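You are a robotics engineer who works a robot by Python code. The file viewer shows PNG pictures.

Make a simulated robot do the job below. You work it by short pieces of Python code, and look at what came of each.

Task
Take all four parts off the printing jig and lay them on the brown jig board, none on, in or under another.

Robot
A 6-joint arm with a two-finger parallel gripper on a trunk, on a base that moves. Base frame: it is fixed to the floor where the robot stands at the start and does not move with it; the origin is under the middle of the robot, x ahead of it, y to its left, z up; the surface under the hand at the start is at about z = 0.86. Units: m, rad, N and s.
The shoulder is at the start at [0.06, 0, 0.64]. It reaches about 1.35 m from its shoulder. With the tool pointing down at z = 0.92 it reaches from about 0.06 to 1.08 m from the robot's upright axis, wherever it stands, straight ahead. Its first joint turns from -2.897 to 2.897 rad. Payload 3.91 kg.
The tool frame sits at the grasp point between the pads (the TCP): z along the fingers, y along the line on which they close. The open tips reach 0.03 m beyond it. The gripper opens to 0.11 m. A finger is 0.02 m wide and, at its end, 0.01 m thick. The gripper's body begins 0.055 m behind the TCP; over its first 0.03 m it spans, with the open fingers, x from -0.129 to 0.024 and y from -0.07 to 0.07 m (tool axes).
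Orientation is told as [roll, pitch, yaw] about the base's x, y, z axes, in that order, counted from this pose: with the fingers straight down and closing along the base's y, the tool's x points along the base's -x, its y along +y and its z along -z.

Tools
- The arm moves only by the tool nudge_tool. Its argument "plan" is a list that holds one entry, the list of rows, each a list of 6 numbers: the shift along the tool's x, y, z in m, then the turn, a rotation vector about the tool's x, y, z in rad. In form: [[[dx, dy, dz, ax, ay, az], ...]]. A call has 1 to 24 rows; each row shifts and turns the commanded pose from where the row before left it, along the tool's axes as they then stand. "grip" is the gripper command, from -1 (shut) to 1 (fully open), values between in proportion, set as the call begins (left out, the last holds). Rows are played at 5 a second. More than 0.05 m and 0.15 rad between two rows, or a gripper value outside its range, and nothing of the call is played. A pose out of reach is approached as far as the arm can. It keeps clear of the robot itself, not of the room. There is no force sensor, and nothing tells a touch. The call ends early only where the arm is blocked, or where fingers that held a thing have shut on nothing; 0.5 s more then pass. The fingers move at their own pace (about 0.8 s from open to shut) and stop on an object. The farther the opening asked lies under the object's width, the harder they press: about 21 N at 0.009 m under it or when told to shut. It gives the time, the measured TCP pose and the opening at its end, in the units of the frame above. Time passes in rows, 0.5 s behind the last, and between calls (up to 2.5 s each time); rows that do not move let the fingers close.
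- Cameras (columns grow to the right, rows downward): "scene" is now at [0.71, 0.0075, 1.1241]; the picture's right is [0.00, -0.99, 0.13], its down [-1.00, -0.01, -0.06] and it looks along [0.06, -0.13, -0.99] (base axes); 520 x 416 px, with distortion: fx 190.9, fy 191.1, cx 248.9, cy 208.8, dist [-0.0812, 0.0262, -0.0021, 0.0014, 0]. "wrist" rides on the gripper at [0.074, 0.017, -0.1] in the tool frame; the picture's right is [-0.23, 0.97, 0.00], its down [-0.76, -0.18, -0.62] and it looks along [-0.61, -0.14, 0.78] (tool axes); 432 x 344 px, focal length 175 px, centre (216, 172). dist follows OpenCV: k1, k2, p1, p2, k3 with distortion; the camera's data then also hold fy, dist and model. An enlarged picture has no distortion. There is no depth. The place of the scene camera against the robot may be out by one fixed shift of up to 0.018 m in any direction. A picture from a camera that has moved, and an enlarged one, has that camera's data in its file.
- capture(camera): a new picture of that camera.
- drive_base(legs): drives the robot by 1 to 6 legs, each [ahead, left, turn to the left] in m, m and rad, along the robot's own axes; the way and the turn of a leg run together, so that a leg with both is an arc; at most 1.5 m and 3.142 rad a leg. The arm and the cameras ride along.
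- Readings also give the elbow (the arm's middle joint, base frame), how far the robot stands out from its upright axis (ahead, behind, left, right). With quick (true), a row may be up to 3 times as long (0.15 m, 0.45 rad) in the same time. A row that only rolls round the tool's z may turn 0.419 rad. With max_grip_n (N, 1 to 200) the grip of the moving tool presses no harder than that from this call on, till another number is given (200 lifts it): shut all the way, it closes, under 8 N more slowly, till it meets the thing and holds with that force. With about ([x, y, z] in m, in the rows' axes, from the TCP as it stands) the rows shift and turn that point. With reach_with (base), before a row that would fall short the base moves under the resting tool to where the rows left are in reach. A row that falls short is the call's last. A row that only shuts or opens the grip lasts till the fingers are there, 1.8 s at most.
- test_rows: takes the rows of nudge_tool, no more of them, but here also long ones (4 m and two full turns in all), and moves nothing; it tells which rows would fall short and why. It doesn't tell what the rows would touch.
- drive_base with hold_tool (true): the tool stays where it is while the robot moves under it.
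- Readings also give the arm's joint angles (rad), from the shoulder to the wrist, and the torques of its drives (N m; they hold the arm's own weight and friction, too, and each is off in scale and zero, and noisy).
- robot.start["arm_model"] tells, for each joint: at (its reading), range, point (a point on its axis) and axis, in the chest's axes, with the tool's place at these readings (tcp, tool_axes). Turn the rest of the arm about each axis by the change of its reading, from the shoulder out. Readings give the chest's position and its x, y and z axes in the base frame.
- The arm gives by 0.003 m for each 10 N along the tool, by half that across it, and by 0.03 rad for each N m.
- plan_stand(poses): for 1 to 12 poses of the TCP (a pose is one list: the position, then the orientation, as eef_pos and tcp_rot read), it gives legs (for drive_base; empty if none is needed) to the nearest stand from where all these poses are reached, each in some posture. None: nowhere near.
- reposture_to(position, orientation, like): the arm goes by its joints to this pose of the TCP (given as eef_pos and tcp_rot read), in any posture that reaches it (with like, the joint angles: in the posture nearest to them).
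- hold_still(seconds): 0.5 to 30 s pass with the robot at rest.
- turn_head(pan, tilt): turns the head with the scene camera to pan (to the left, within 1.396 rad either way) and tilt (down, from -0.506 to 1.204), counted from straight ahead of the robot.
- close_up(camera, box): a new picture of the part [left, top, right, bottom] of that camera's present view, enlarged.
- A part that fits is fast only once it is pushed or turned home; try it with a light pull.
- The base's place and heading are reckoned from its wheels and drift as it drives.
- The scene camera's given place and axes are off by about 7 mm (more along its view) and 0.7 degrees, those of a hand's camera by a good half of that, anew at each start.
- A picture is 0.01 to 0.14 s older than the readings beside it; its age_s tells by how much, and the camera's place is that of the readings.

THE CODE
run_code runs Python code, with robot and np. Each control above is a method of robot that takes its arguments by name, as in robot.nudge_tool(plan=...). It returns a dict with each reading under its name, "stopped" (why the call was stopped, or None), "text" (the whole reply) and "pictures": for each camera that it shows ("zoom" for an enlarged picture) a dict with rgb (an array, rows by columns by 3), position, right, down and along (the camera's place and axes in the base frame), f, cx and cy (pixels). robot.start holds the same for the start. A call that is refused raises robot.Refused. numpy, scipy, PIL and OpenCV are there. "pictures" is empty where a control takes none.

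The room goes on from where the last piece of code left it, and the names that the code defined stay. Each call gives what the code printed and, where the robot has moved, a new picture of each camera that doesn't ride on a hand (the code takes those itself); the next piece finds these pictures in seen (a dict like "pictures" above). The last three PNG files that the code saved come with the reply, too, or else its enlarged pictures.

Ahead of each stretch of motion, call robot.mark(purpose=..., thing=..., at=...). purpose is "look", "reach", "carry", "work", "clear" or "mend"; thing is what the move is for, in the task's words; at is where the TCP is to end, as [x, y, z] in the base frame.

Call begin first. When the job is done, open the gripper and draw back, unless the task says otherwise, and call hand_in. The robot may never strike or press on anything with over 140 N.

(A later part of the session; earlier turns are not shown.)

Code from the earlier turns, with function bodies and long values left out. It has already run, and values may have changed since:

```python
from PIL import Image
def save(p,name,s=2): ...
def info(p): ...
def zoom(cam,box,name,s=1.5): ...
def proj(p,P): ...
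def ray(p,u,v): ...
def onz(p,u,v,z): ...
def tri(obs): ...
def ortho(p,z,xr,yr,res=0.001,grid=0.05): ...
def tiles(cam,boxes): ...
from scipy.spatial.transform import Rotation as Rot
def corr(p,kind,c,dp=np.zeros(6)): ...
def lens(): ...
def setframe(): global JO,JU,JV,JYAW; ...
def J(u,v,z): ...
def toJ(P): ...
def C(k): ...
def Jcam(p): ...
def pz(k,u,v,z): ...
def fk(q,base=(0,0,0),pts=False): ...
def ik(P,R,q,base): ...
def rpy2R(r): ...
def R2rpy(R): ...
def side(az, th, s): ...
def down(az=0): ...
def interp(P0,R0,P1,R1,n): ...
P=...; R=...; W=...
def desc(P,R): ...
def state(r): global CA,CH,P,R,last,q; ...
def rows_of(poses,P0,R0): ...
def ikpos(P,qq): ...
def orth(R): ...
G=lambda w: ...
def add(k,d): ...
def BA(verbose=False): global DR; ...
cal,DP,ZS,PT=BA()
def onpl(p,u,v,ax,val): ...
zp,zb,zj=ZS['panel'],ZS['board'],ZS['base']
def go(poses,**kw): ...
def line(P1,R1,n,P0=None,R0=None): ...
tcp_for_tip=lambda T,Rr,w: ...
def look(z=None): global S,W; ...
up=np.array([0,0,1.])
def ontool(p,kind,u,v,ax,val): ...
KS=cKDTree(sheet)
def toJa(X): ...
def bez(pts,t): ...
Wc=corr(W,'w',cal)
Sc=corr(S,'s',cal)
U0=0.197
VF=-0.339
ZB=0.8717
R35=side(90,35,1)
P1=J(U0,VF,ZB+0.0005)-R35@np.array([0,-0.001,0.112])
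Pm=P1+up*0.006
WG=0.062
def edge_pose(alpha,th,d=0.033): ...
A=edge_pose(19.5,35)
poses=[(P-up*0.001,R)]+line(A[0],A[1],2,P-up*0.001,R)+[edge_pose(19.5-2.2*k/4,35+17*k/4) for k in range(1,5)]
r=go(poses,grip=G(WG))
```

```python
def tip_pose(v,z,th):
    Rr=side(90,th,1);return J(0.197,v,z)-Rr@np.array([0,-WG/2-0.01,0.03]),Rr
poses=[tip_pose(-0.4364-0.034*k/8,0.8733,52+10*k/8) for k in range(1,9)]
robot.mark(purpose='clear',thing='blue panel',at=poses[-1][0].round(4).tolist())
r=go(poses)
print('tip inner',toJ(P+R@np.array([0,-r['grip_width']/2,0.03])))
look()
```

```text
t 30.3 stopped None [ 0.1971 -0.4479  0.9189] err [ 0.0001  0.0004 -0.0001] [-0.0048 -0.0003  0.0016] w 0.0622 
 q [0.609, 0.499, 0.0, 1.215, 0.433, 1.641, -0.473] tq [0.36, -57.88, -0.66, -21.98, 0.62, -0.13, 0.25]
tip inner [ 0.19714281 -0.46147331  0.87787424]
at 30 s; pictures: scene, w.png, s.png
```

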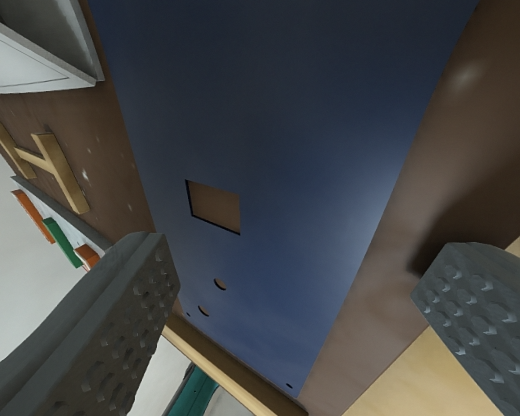

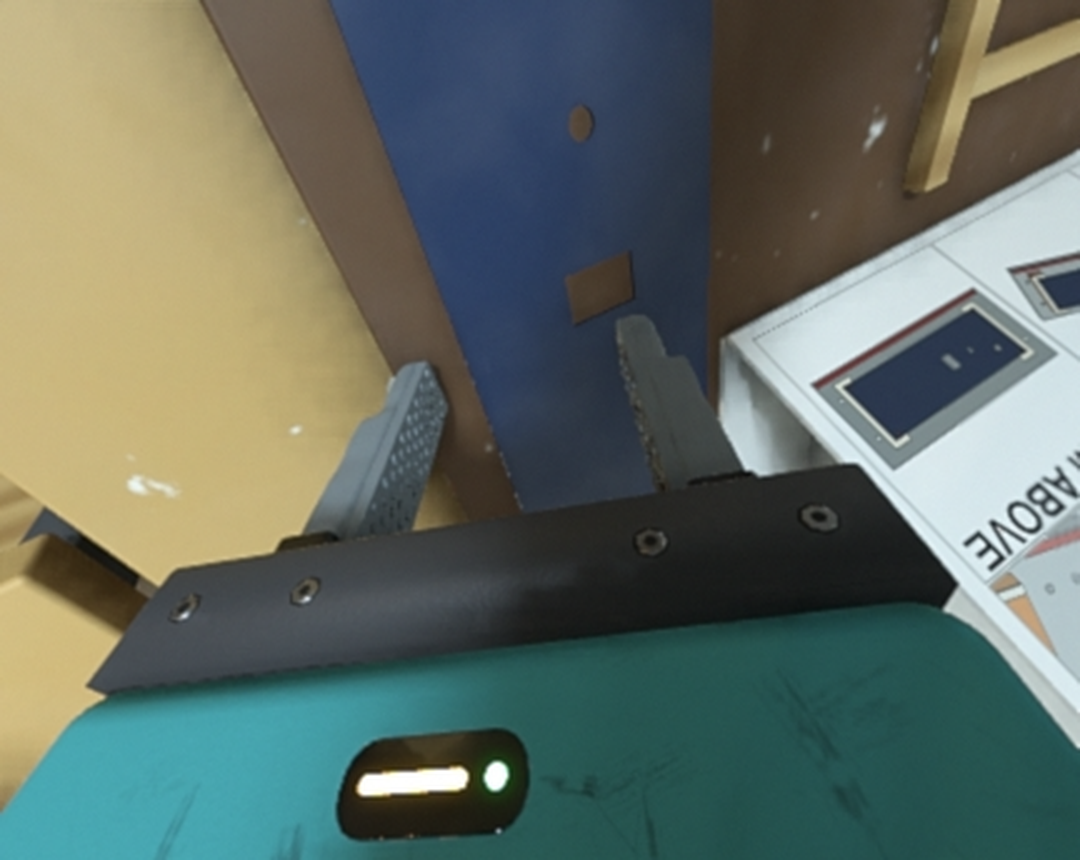

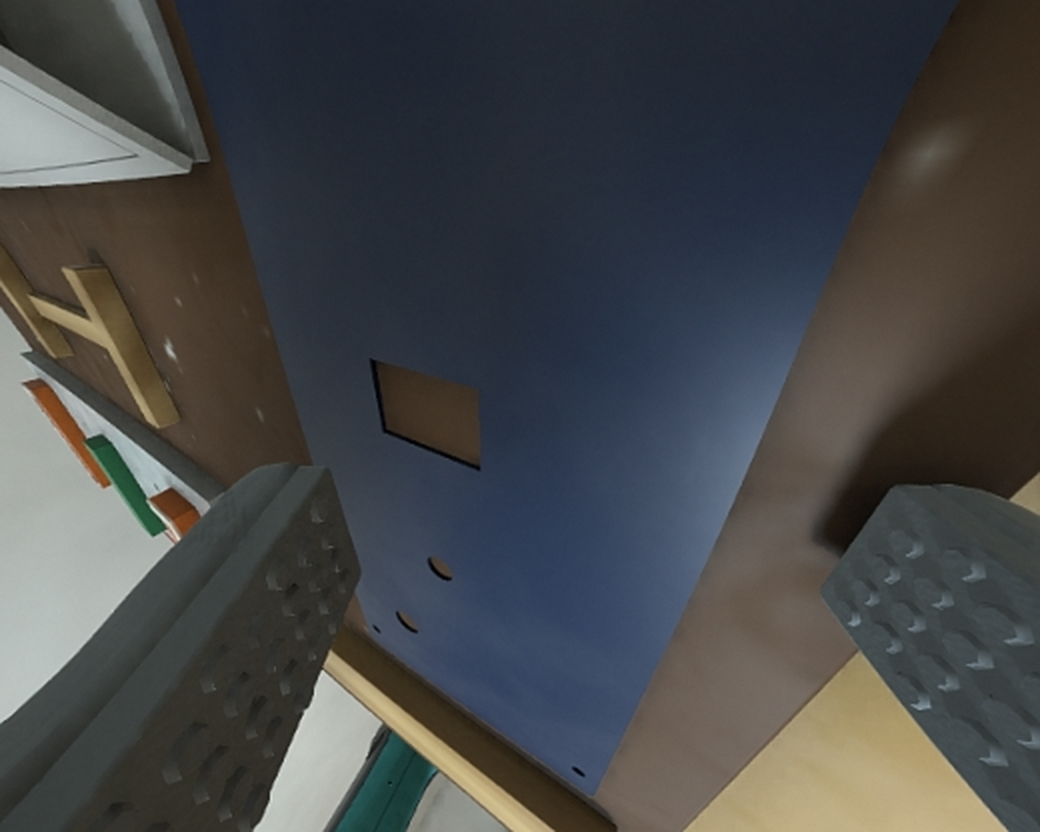

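```python
Wc=corr(W,'w',cal);Sc=corr(S,'s',cal)
print([onpl(Wc,u/2.5,v/2.5,2,ZB+0.002) for u,v in[(332,0),(520,505),(712,0),(709,330)]],onpl(Sc,594/2,795/2,2,ZB+0.002))
Rd=down(0)
def curve(pts,R1,n,r0=0.0,r1=1.0,ease=1.3):
    w=Rot.from_matrix(R.T@R1).as_rotvec();out=[]
    for k in range(1,n+1):
        s=k/n;t=s**ease/(s**ease+(1-s)**ease);a=np.clip((s-r0)/(r1-r0),0,1)
        out.append((bez([P]+pts,t),R@Rot.from_rotvec(w*a).as_matrix()))
    return out
hand=np.array([[x,y,z] for x in np.linspace(-0.135,0.1,13) for y in np.linspace(-0.07,0.07,8) for z in(-0.055,-0.1,-0.15,-0.2)])
def clear(poses): 
    X=np.concatenate([toJa(p_+hand@r_.T) for p_,r_ in poses]);rows=np.array(rows_of(poses,P,R))
    t=robot.test_rows(plan=[rows.tolist()])['text'];d=KS.query(X)[0].min()
    print('sheet %.3f low %.3f maxv %.3f'%(d,X[:,2].min(),X[:,1].max()),np.linalg.norm(rows[:,:3],axis=1).max().round(3),np.linalg.norm(rows[:,3:],axis=1).max().round(3),t)
    return t.startswith('every row') and d>0.008
poses=curve([J(0.17,-0.48,1.0),J(0.02,-0.25,1.02),J(0,-0.171,0.96)],Rd,15)
robot.mark(purpose='reach',thing='right orange nest on the printing jig',at=J(0,-0.171,0.92).round(4).tolist())
if clear(poses): r=go(poses);look()
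```

```text
[array([ 0.1007, -0.4496,  0.8737]), array([ 0.2751, -0.4512,  0.8737]), array([ 0.1184, -0.3357,  0.8737]), array([ 0.2342, -0.3358,  0.8737])] [ 0.0498 -0.4487  0.8737]
sheet 0.063 low 0.945 maxv -0.101 0.04 0.032 every row is in reach
t 33.9 stopped None [-0.0005 -0.1701  0.9596] err [-0.0005  0.0009 -0.0004] [-0.0028 -0.0046 -0.0024] w 0.0622 
 q [0.173, -0.005, 0.0, 1.778, -0.002, 1.36, -0.014] tq [0.73, -27.58, -0.28, -22.35, 0.09, -0.29, 0.28]
at 34 s; pictures: scene, w.png, s.png
```

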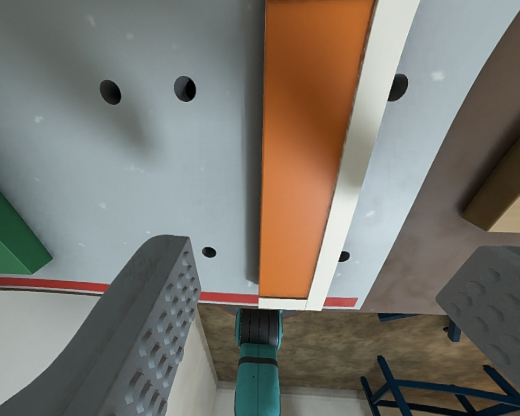

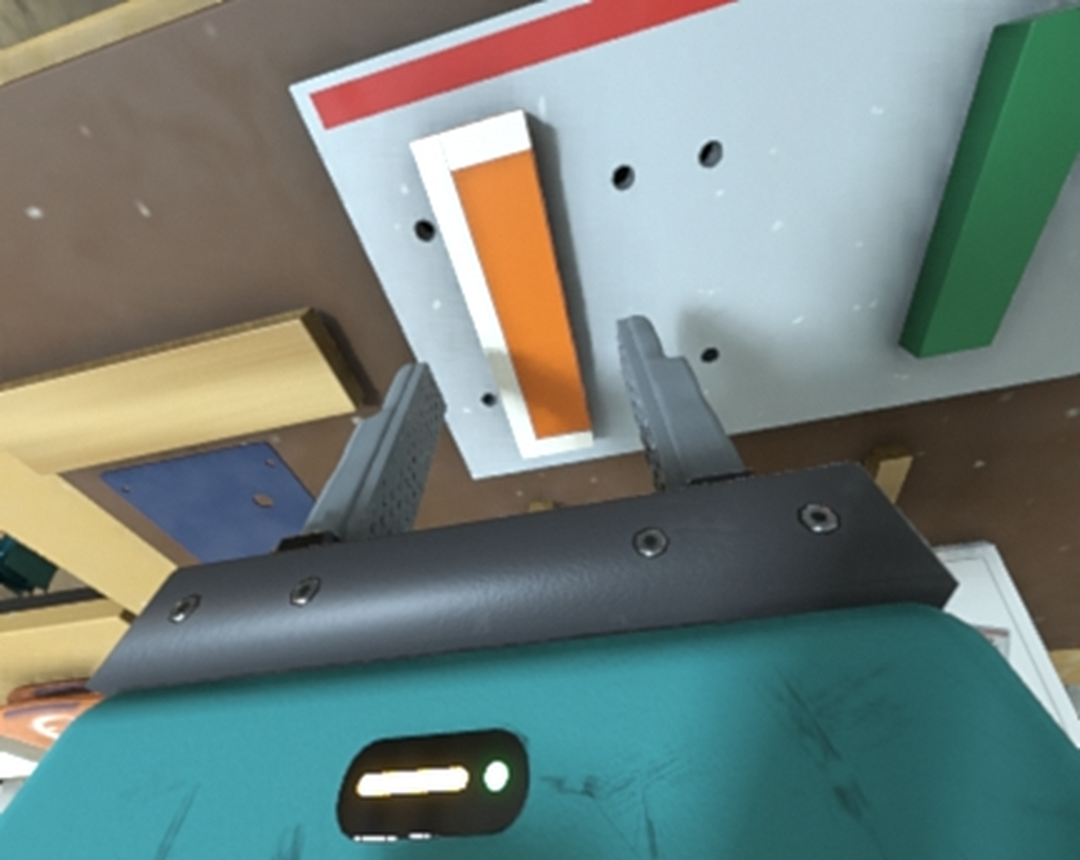

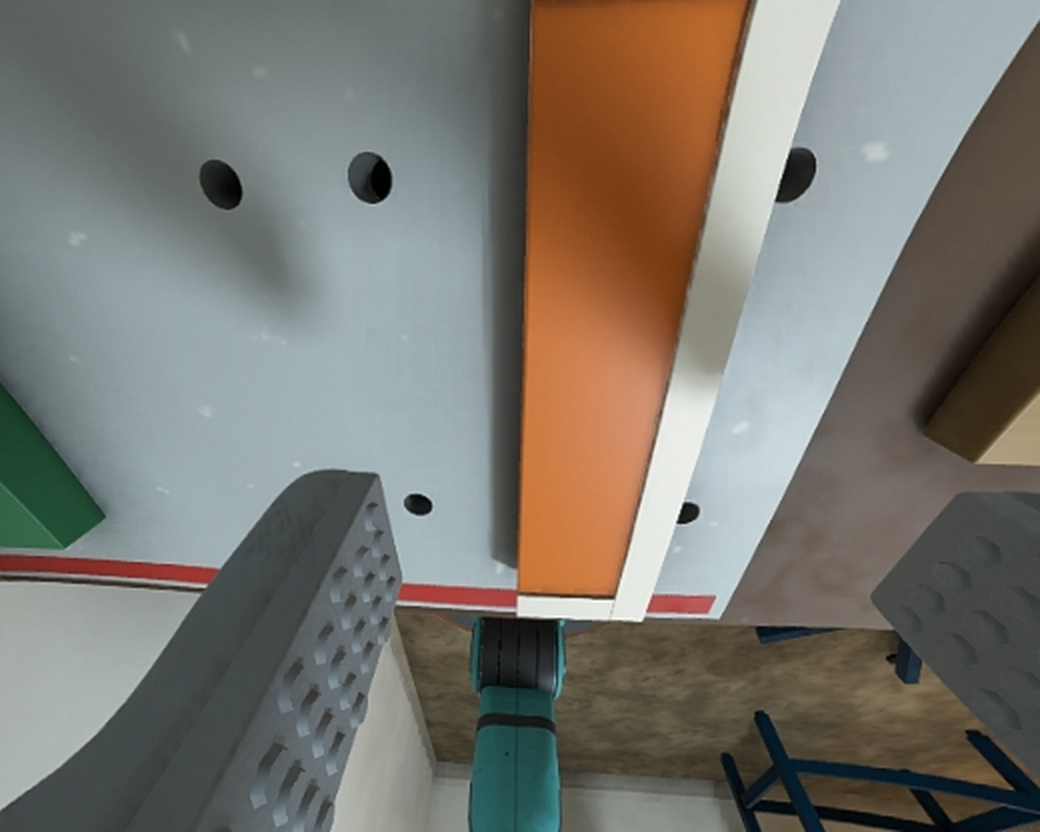

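```python
Wc=corr(W,'w',cal);Sc=corr(S,'s',cal)
print([onpl(Wc,u/2.5,v/2.5,2,0.8992) for u,v in[(410,143),(524,109),(524,458),(592,444)]])
print([onpl(Sc,u/2,v/2,2,0.8992) for u,v in[(517,616),(644,621)]])
print('holes',[onpl(Sc,u/2,v/2,2,0.884) for u,v in[(221,184),(370,177),(348,177),(392,177),(418,504),(686,512)]])
print('green',[onpl(Wc,u/2.5,v/2.5,2,0.8976) for u,v in[(919,358),(991,345),(1035,19)]])
Z=robot.close_up(camera='scene',box=[155,65,215,113])['pictures']['zoom'];Image.fromarray(Z['rgb']).resize((1040,832)).point(lambda x:int(255*(x/255)**0.6)).save('z.png')
```

```text
[array([-0.0666, -0.1911,  0.8992]), array([-0.0667, -0.1548,  0.8992]), array([ 0.068 , -0.1901,  0.8992]), array([ 0.0668, -0.156 ,  0.8992])]
[array([-0.0673, -0.1544,  0.8992]), array([-0.0673, -0.1906,  0.8992])]
holes [array([ 0.0403, -0.0955,  0.884 ]), array([ 0.0403, -0.1254,  0.884 ]), array([ 0.0404, -0.1212,  0.884 ]), array([ 0.0401, -0.1296,  0.884 ]), array([-0.0394, -0.1254,  0.884 ]), array([-0.0391, -0.2004,  0.884 ])]
green [array([ 0.0533, -0.0151,  0.8976]), array([0.0535, 0.012 , 0.8976]), array([-0.0536, -0.0153,  0.8976])]
at 34 s; pictures: z.png
```

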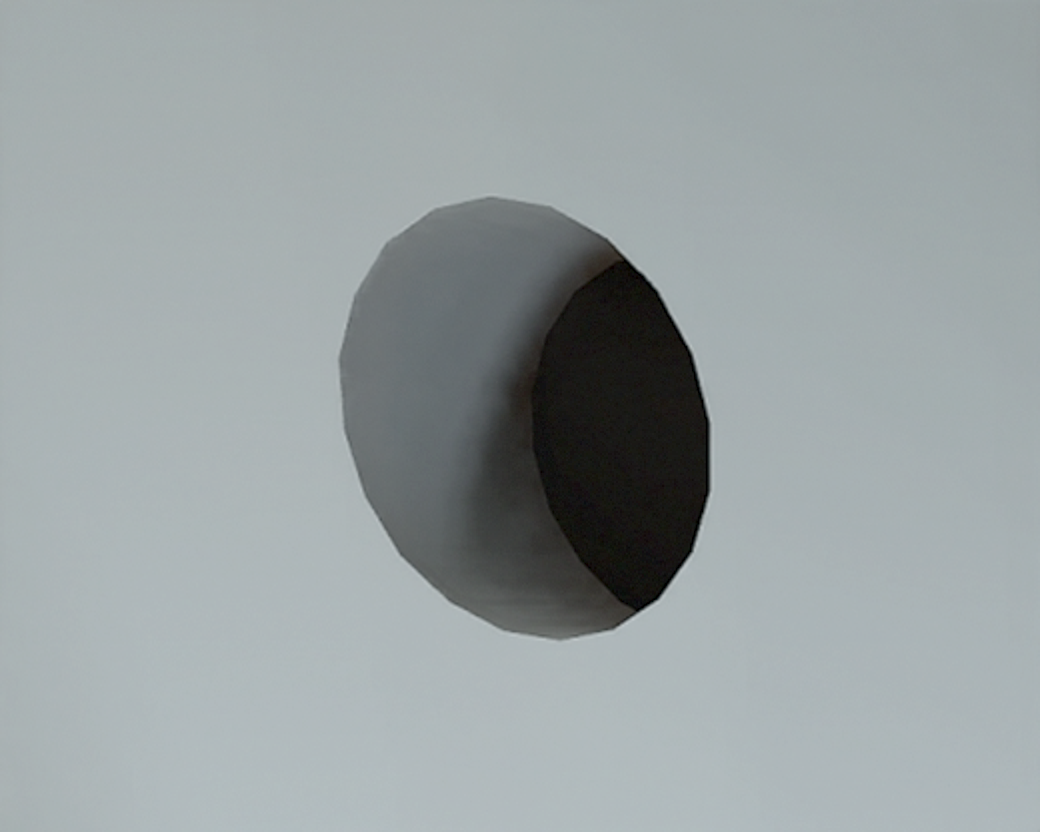

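```python
Pg=J(0,-0.1724,0.9198)
r=go(line(Pg,Rd,4))
r=go([(P,R)],grip=-1); Pgrip=P.copy()
robot.mark(purpose='carry',thing='right orange nest to the brown jig board',at=J(0.12,-0.29,0.912).round(4).tolist())
Pm=P+up*0.014
r=go(line(Pm,R,4)+line(P+up*0.04,R,2,Pm,R));look()
```

```text
t 35.7 stopped None [ 0.0003 -0.1719  0.9205] err [0.0003 0.0005 0.0007] [-0.      0.0061 -0.0034] w 0.0622 
 q [0.176, 0.01, 0.0, 1.836, -0.002, 1.3, -0.017] tq [1.02, -28.67, -0.5, -21.52, 0.02, -0.45, 0.25]
t 36.5 stopped None [ 0.     -0.1719  0.9201] err [-0.0003 -0.     -0.0004] [-0.0019 -0.0058  0.    ] w 0.0357 
 q [0.178, 0.007, 0.0, 1.84, -0.002, 1.292, -0.019] tq [0.99, -27.88, -0.42, -21.49, -0.17, -0.53, 0.27]
t 38.2 stopped None [ 0.0011 -0.1738  0.9592] err [ 0.0011 -0.0018 -0.0009] [ 0.0003  0.002  -0.    ] w 0.0357 
 q [0.178, 0.0, 0.0, 1.775, -0.002, 1.365, -0.019] tq [0.9, -28.04, -0.65, -22.62, 0.06, -0.36, 0.28]
at 38 s; pictures: scene, w.png, s.png
```

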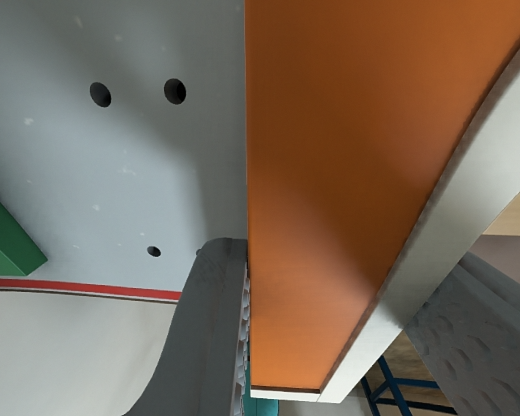

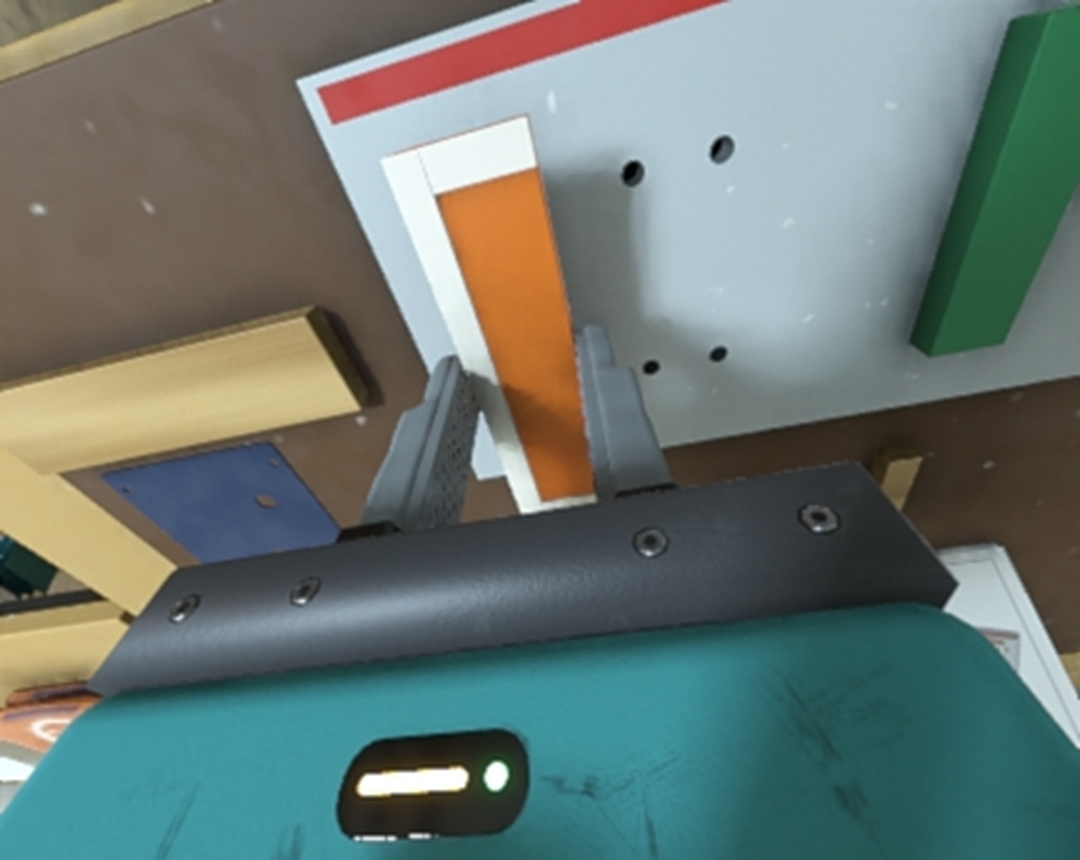

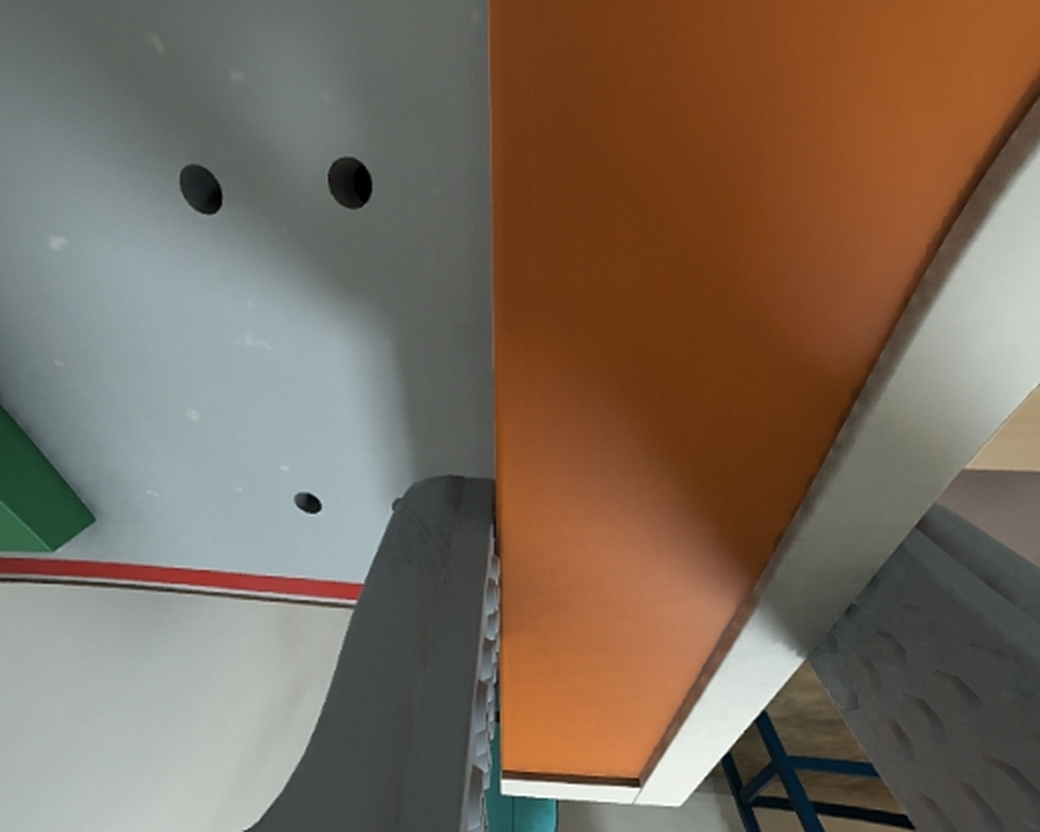

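```python
Wc=corr(W,'w',cal);Sc=corr(S,'s',cal)
for a,b in[((527,115),(501,795)),((381,160),(681,807))]:
    X,e=tri([(Wc,a[0]/2.5,a[1]/2.5),(Sc,b[0]/2,b[1]/2)]);print((R.T@(X-P)).round(4),e)
Rl=side(90,62,1)
Pl=J(0.12,-0.293,ZB+0.0415)
poses=curve([J(0.05,-0.22,0.975),J(0.12,-0.293,0.975),Pl+up*0.008],Rl,11,0,0.8)
poses+=line(Pl,Rl,3,*poses[-1])
if clear(poses): r=go(poses);look()
```

```text
[0.067  0.0179 0.0207] [0.0003 0.0003]
[ 0.0665 -0.018   0.021 ] [0.0003 0.0003]
sheet 0.026 low 0.929 maxv -0.113 0.025 0.056 every row is in reach
t 41.4 stopped None [ 0.1202 -0.2931  0.9134] err [ 0.0002 -0.0001  0.0002] [-0.0012  0.0032  0.0036] w 0.0357 
 q [0.468, 0.274, 0.0, 1.564, 0.464, 1.475, -0.401] tq [-0.72, -43.51, -0.45, -21.24, 0.78, -0.17, 0.28]
at 41 s; pictures: scene, w.png, s.png
```

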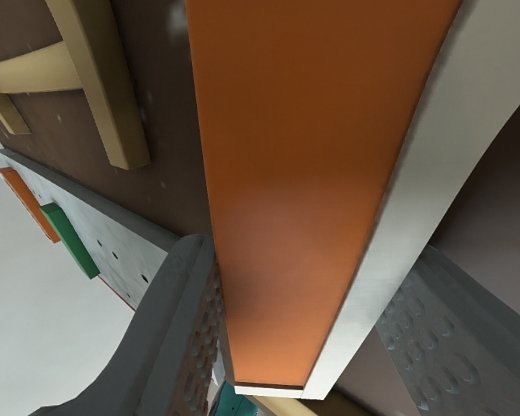

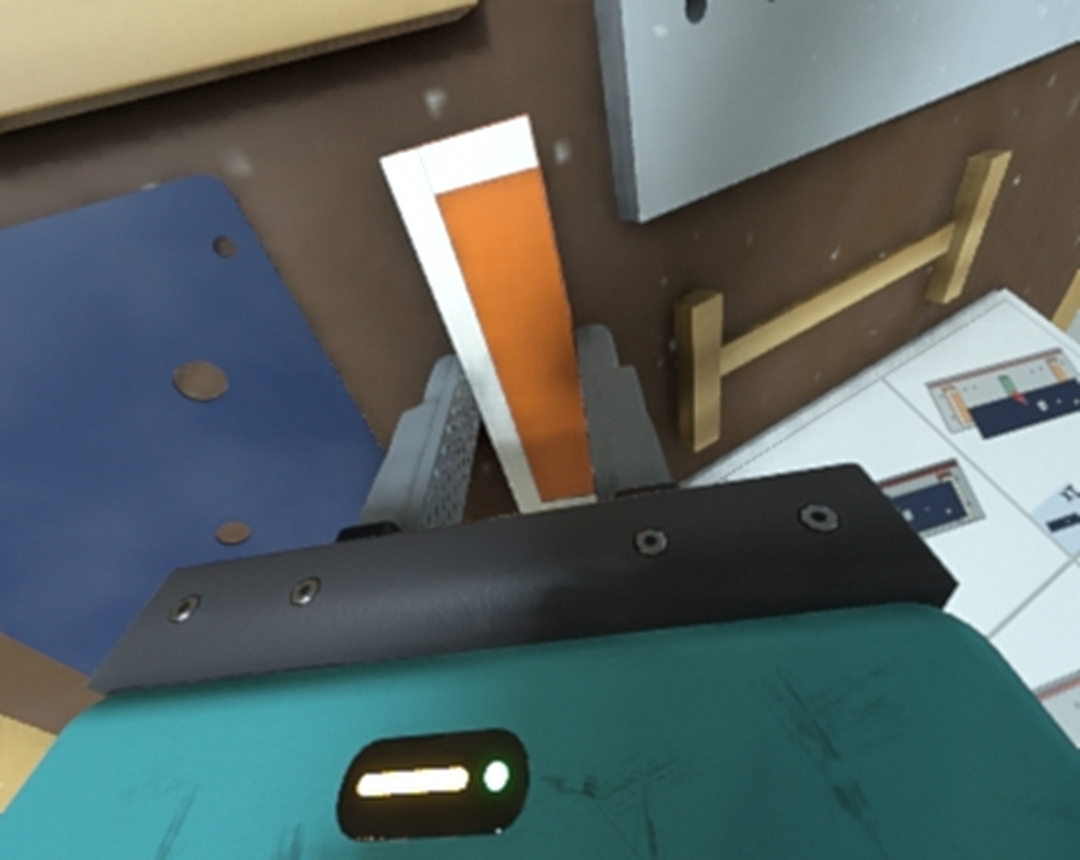

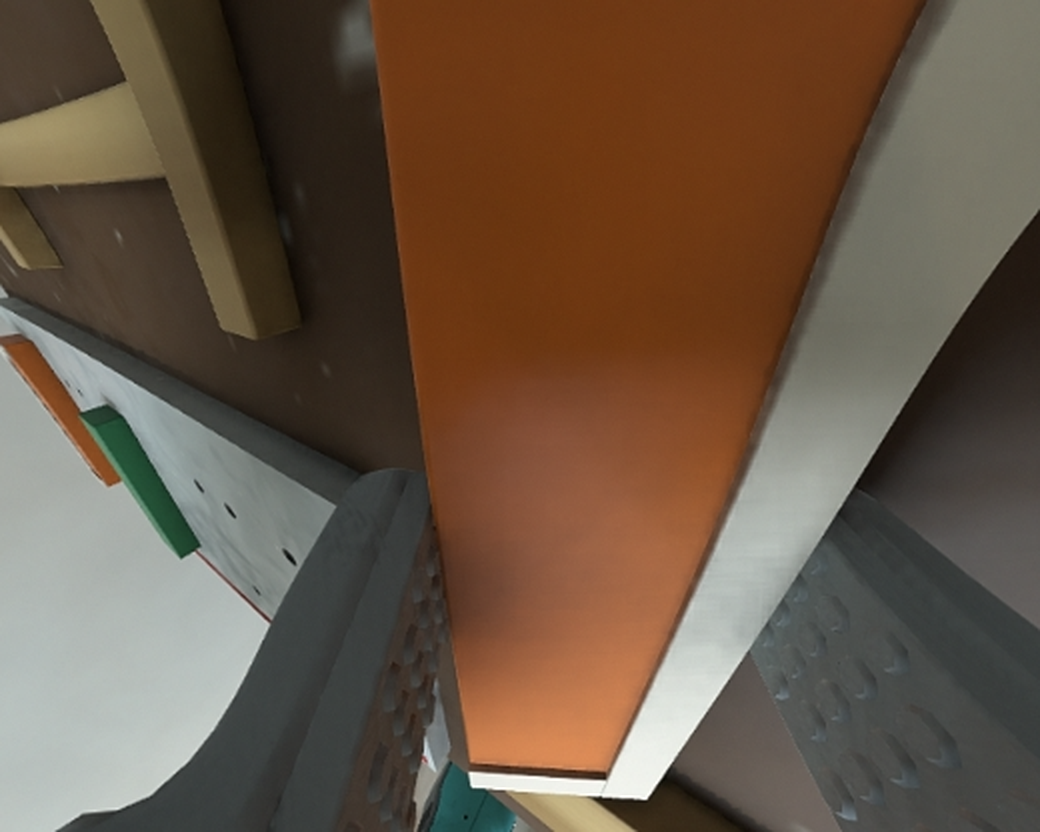

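```python
def release(w,dy,name):
    Pa=P+R@np.array([0,dy,0]);Pb=Pa+R@np.array([0,0,-0.025])
    robot.mark(purpose='clear',thing=name,at=Pb.round(4).tolist())
    return go([(Pa,R),(Pa,R)]+line(Pb,R,3,Pa,R),grip=G(w))
r=release(0.046,0.002,'right orange nest');look()
```

```text
t 42.8 stopped None [ 0.1189 -0.3028  0.9356] err [-0.0014  0.0002 -0.0008] [ 0.0007 -0.0021 -0.001 ] w 0.0456 
 q [0.48, 0.272, 0.0, 1.525, 0.461, 1.517, -0.394] tq [0.42, -43.91, -0.38, -22.01, 0.63, -0.05, 0.29]
at 43 s; pictures: scene, w.png, s.png
```

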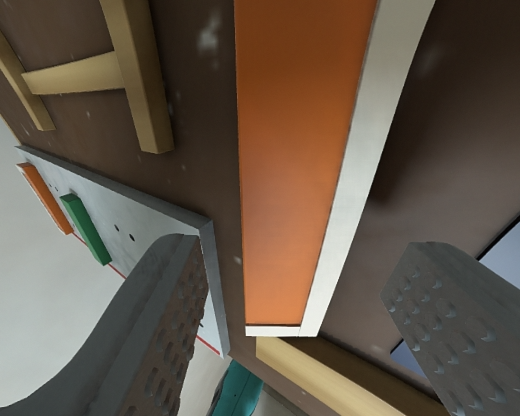

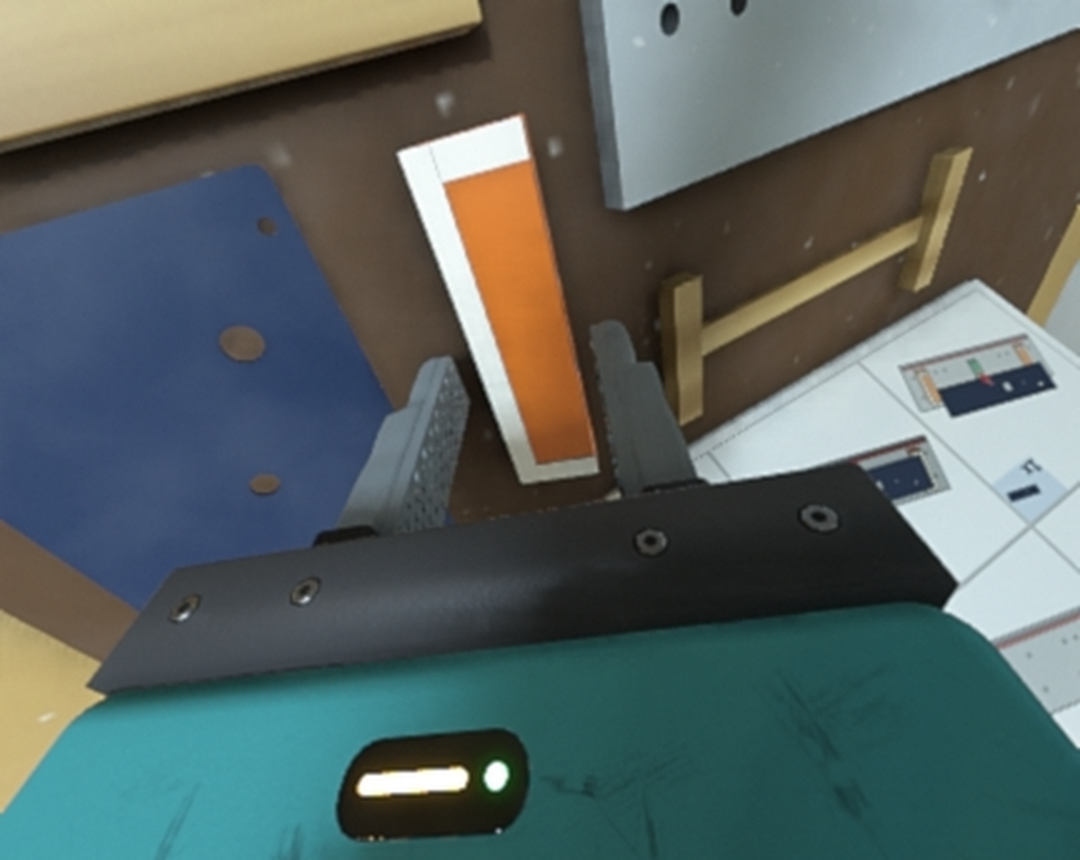

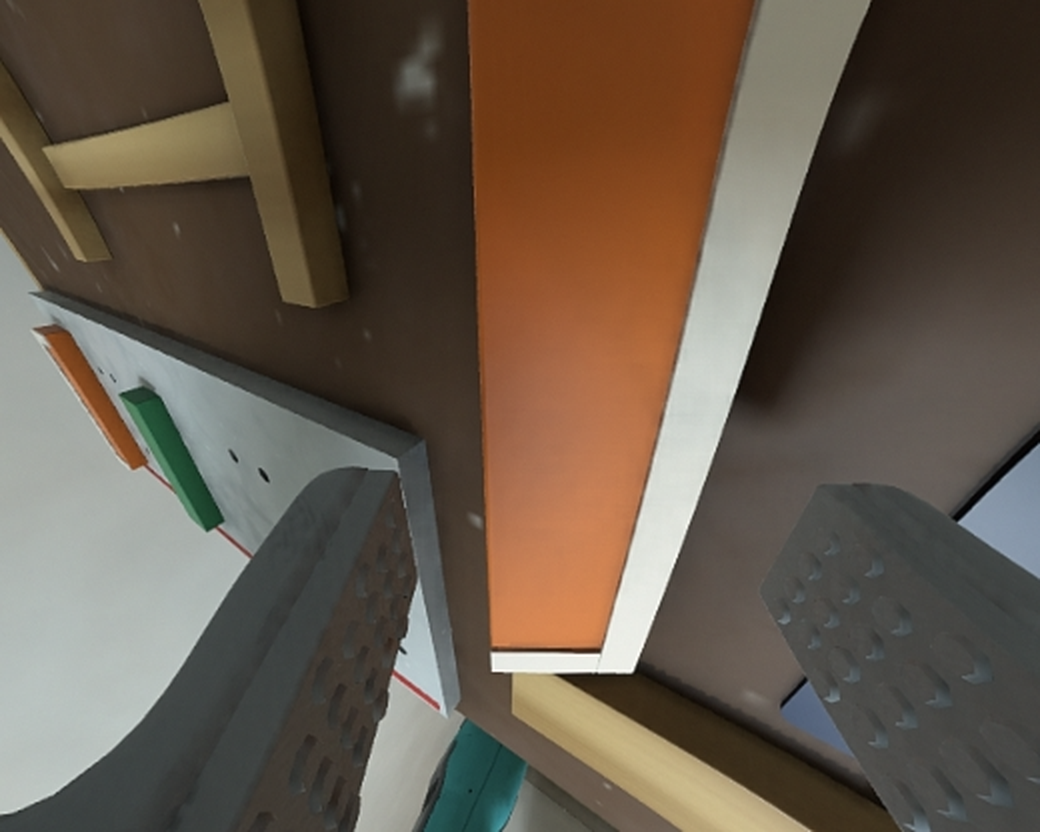

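```python
Wc=corr(W,'w',cal);Sc=corr(S,'s',cal)
X=[toJ(tri([(Wc,a[0]/2.5,a[1]/2.5),(Sc,b[0]/2,b[1]/2)])[0]) for a,b in[((521,114),(491,672)),((397,153),(634,674))]];print(X,np.degrees(np.arctan2(X[0][2]-X[1][2],X[0][1]-X[1][1])))
poses=curve([J(0.1,-0.31,0.99),J(0.0,-0.06,0.99),J(0,-0.001,0.955)],Rd,12)
robot.mark(purpose='reach',thing='green support on the printing jig',at=J(0,-0.001,0.92).round(4).tolist())
if clear(poses): r=go(poses,grip=G(0.052));look()
```

```text
[array([ 0.05285961, -0.2693305 ,  0.9038    ]), array([ 0.05351059, -0.30081869,  0.8861    ])] 29.341014774033624
sheet 0.045 low 0.961 maxv 0.069 0.048 0.041 every row is in reach
t 45.8 stopped None [0.0005 0.0004 0.9566] err [0.0005 0.0014 0.0016] [ 0.0005 -0.0031 -0.0004] w 0.0517 
 q [-0.105, 0.033, 0.0, 1.745, 0.0, 1.356, 0.262] tq [0.24, -29.88, -0.44, -22.3, 0.08, -0.48, 0.28]
at 46 s; pictures: scene, w.png, s.png
```

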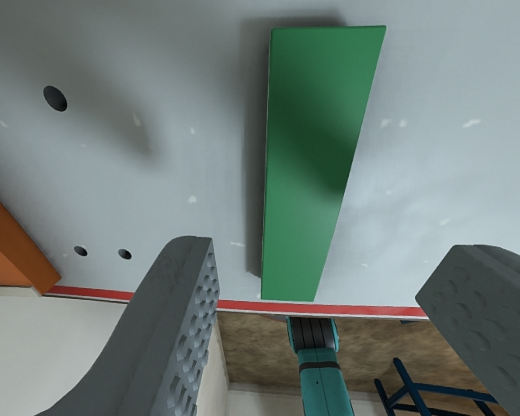

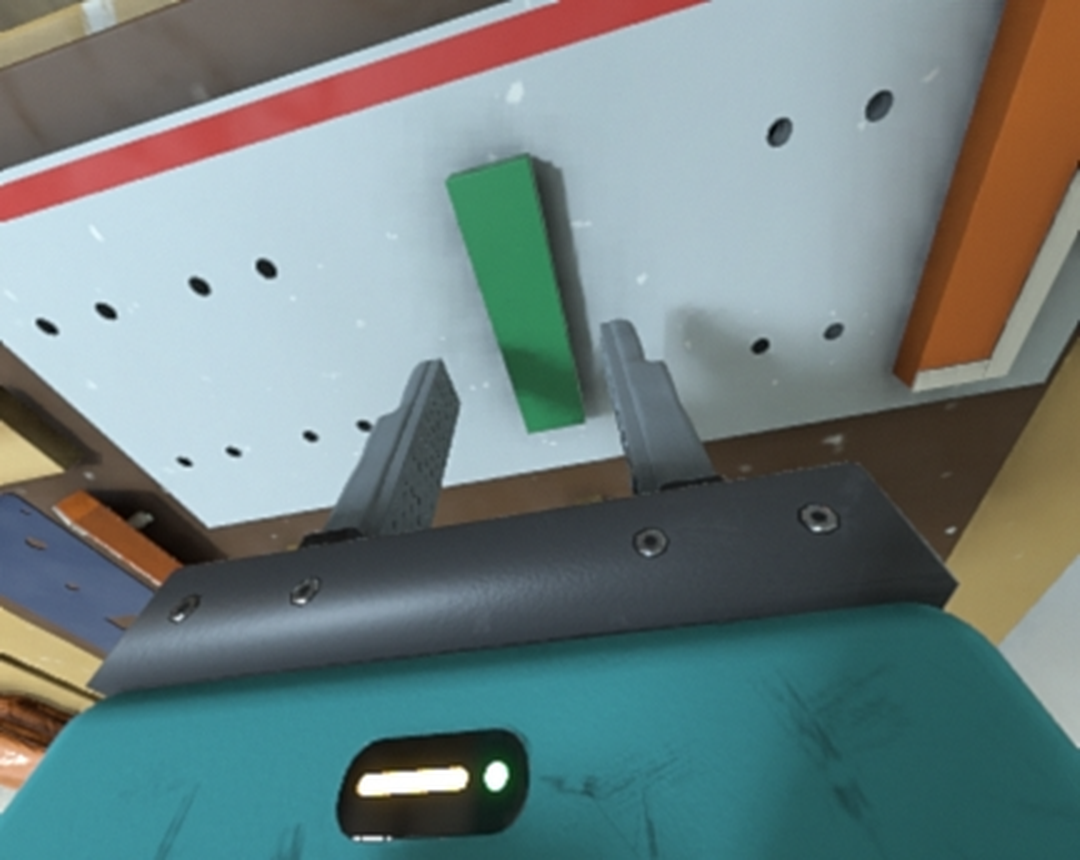

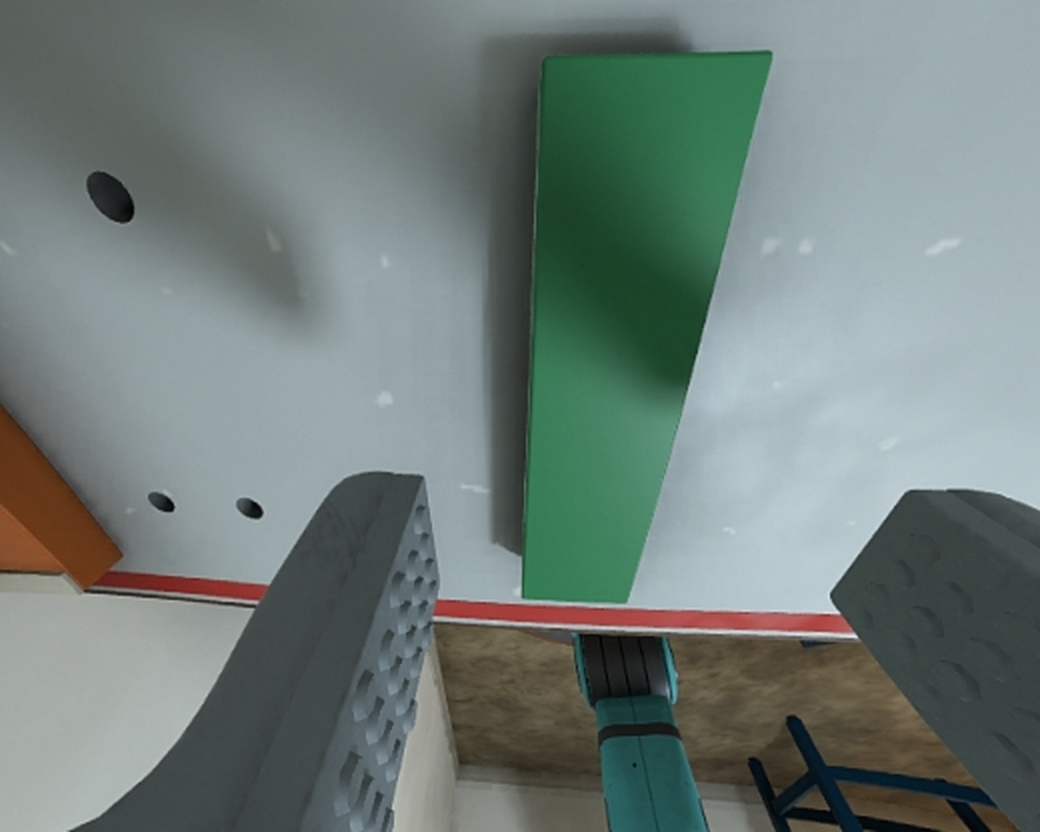

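```python
Wc=corr(W,'w',cal);Sc=corr(S,'s',cal)
X=np.array([toJ(tri([(Wc,a[0]/2.5,a[1]/2.5),(Sc,b[0]/2,b[1]/2)])[0]) for a,b in[((527,156),(523,599)),((446,182),(627,602)),((584,423),(543,56)),((529,433),(773,51))]]);print(X.round(4));cg=X.mean(0);print(cg)
assert abs(cg[0])<0.004 and abs(cg[1])<0.004
Pg=J(cg[0],cg[1],0.9203)
r=go(line(Pg,Rd,4))
r=go([(P,R)],grip=-1); Pgrip=P.copy()
robot.mark(purpose='carry',thing='green support to the brown jig board',at=J(0.18,0.13,0.912).round(4).tolist())
Pm=P+up*0.014
r=go(line(Pm,R,4)+line(P+up*0.035,R,2,Pm,R));look()
```

```text
[[-0.0534  0.0128  0.8979]
 [-0.0525 -0.014   0.8981]
 [ 0.0534  0.0128  0.8977]
 [ 0.0536 -0.0139  0.8971]]
[ 0.00024126 -0.0005582   0.8977    ]
t 47.0 stopped None [-0.0003 -0.002   0.9193] err [-0.0005 -0.0014 -0.001 ] [ 0.0025 -0.0034 -0.0004] w 0.0517 
 q [-0.103, 0.04, 0.0, 1.805, 0.002, 1.29, 0.258] tq [0.84, -30.82, -0.62, -21.74, 0.07, -0.45, 0.28]
t 47.5 stopped None [ 0.0004 -0.0015  0.9207] err [0.0006 0.0004 0.0014] [0. 0. 0.] w 0.0276 
 q [-0.105, 0.04, 0.0, 1.803, 0.003, 1.29, 0.26] tq [0.93, -29.39, -0.58, -21.17, -0.22, -0.15, 0.34]
t 49.3 stopped None [ 0.002  -0.0008  0.9554] err [ 0.0016  0.0008 -0.0003] [-0.0017  0.0023 -0.003 ] w 0.0275 
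 q [-0.105, 0.035, 0.0, 1.745, 0.002, 1.356, 0.26] tq [0.65, -31.07, -0.3, -22.47, 0.09, -0.4, 0.28]
at 49 s; pictures: scene, w.png, s.png
```

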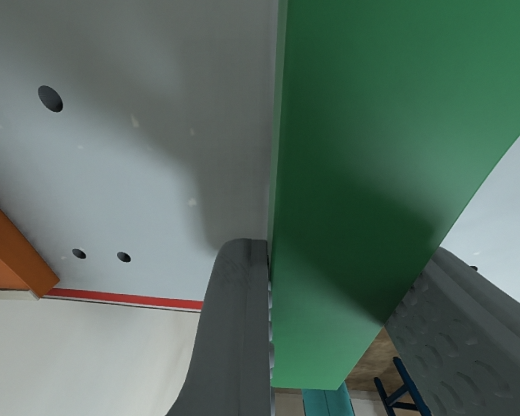

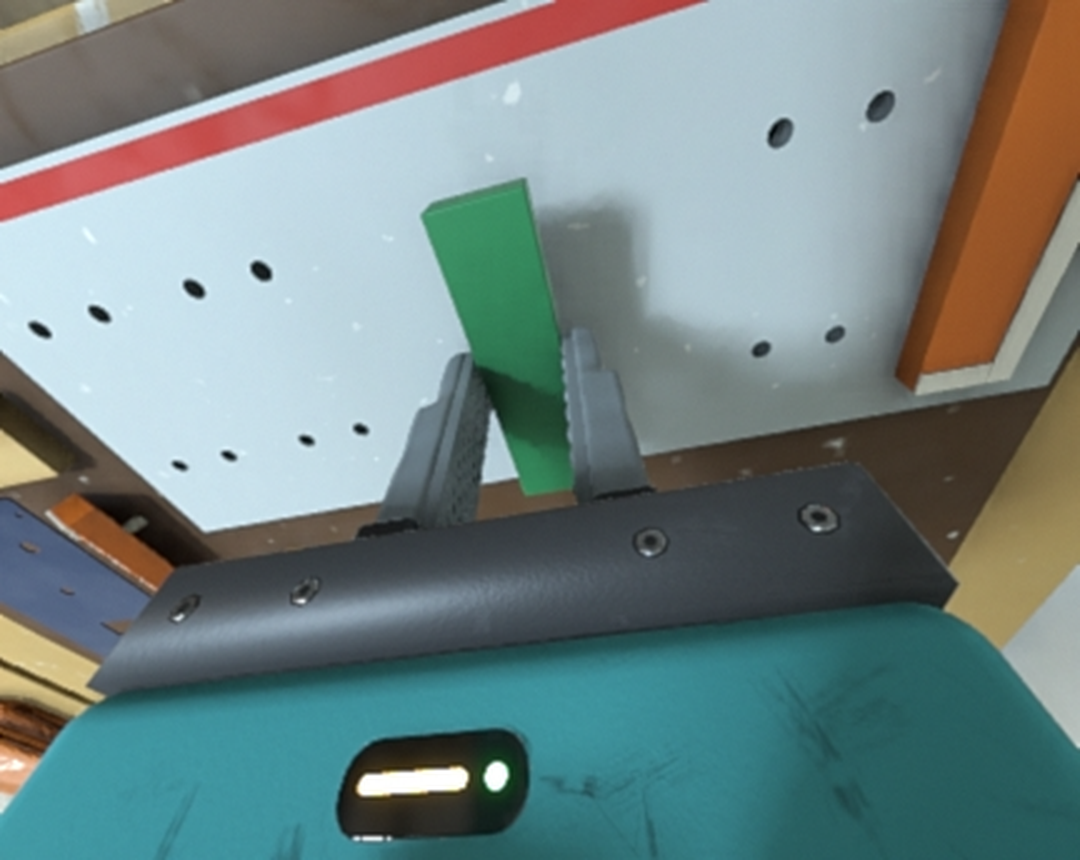

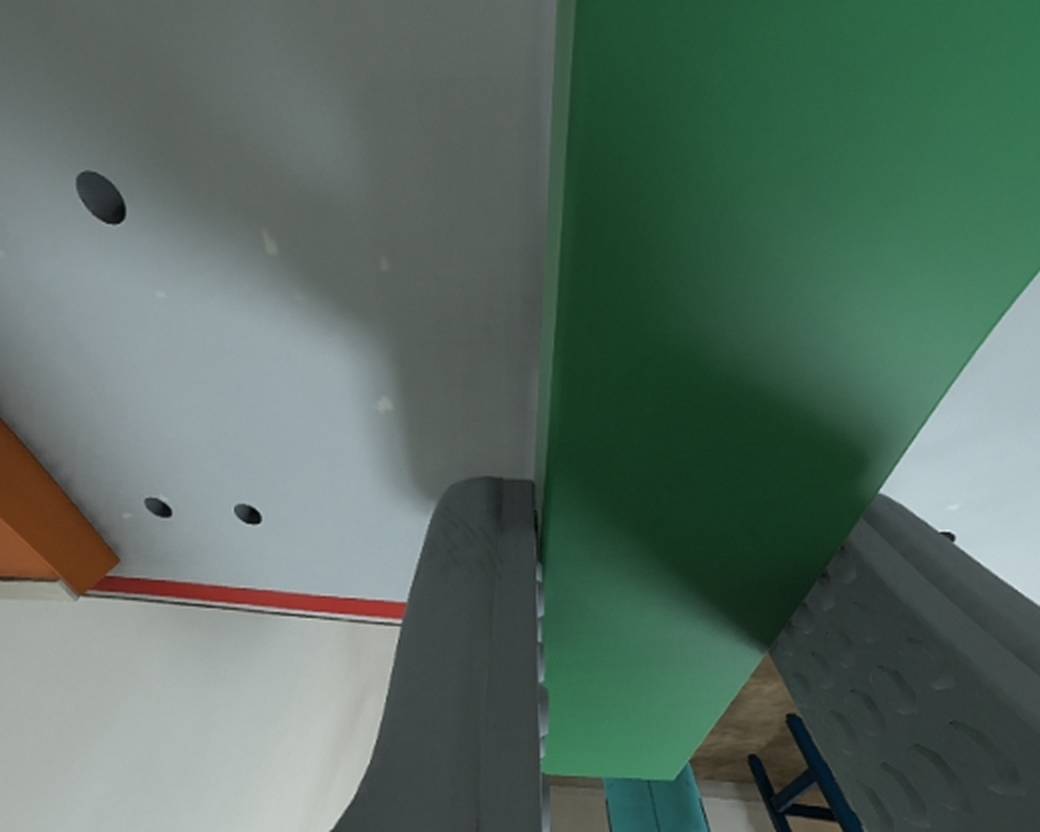

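```python
Wc=corr(W,'w',cal);Sc=corr(S,'s',cal)
for a,b in[((526,180),(543,775)),((421,216),(675,779))]:
    X,e=tri([(Wc,a[0]/2.5,a[1]/2.5),(Sc,b[0]/2,b[1]/2)]);print((R.T@(X-P)).round(4),e)
Rl=side(0,55,-1)
Pl=J(0.183,0.145,ZB+0.0402)
robot.mark(purpose='carry',thing='green support to the brown jig board',at=Pl.round(4).tolist())
poses=curve([J(0.05,0.05,0.985),J(0.183,0.145,0.98),Pl+up*0.008],Rl,15,0,0.8)
poses+=line(Pl,Rl,3,*poses[-1])
if clear(poses): r=go(poses);look()
```

```text
[0.0548 0.0125 0.0225] [0.0023 0.0023]
[ 0.053  -0.0135  0.0226] [0. 0.]
sheet 0.086 low 0.917 maxv 0.286 0.026 0.139 every row is in reach
t 53.8 stopped None [0.1807 0.1452 0.9123] err [-0.0023  0.0002  0.0004] [0.0024 0.0025 0.0018] w 0.0275 
 q [-0.279, 0.237, 0.0, 1.642, -0.365, 0.726, -0.932] tq [1.91, -42.63, -0.53, -21.05, -0.35, -0.52, 0.26]
at 54 s; pictures: scene, w.png, s.png
```

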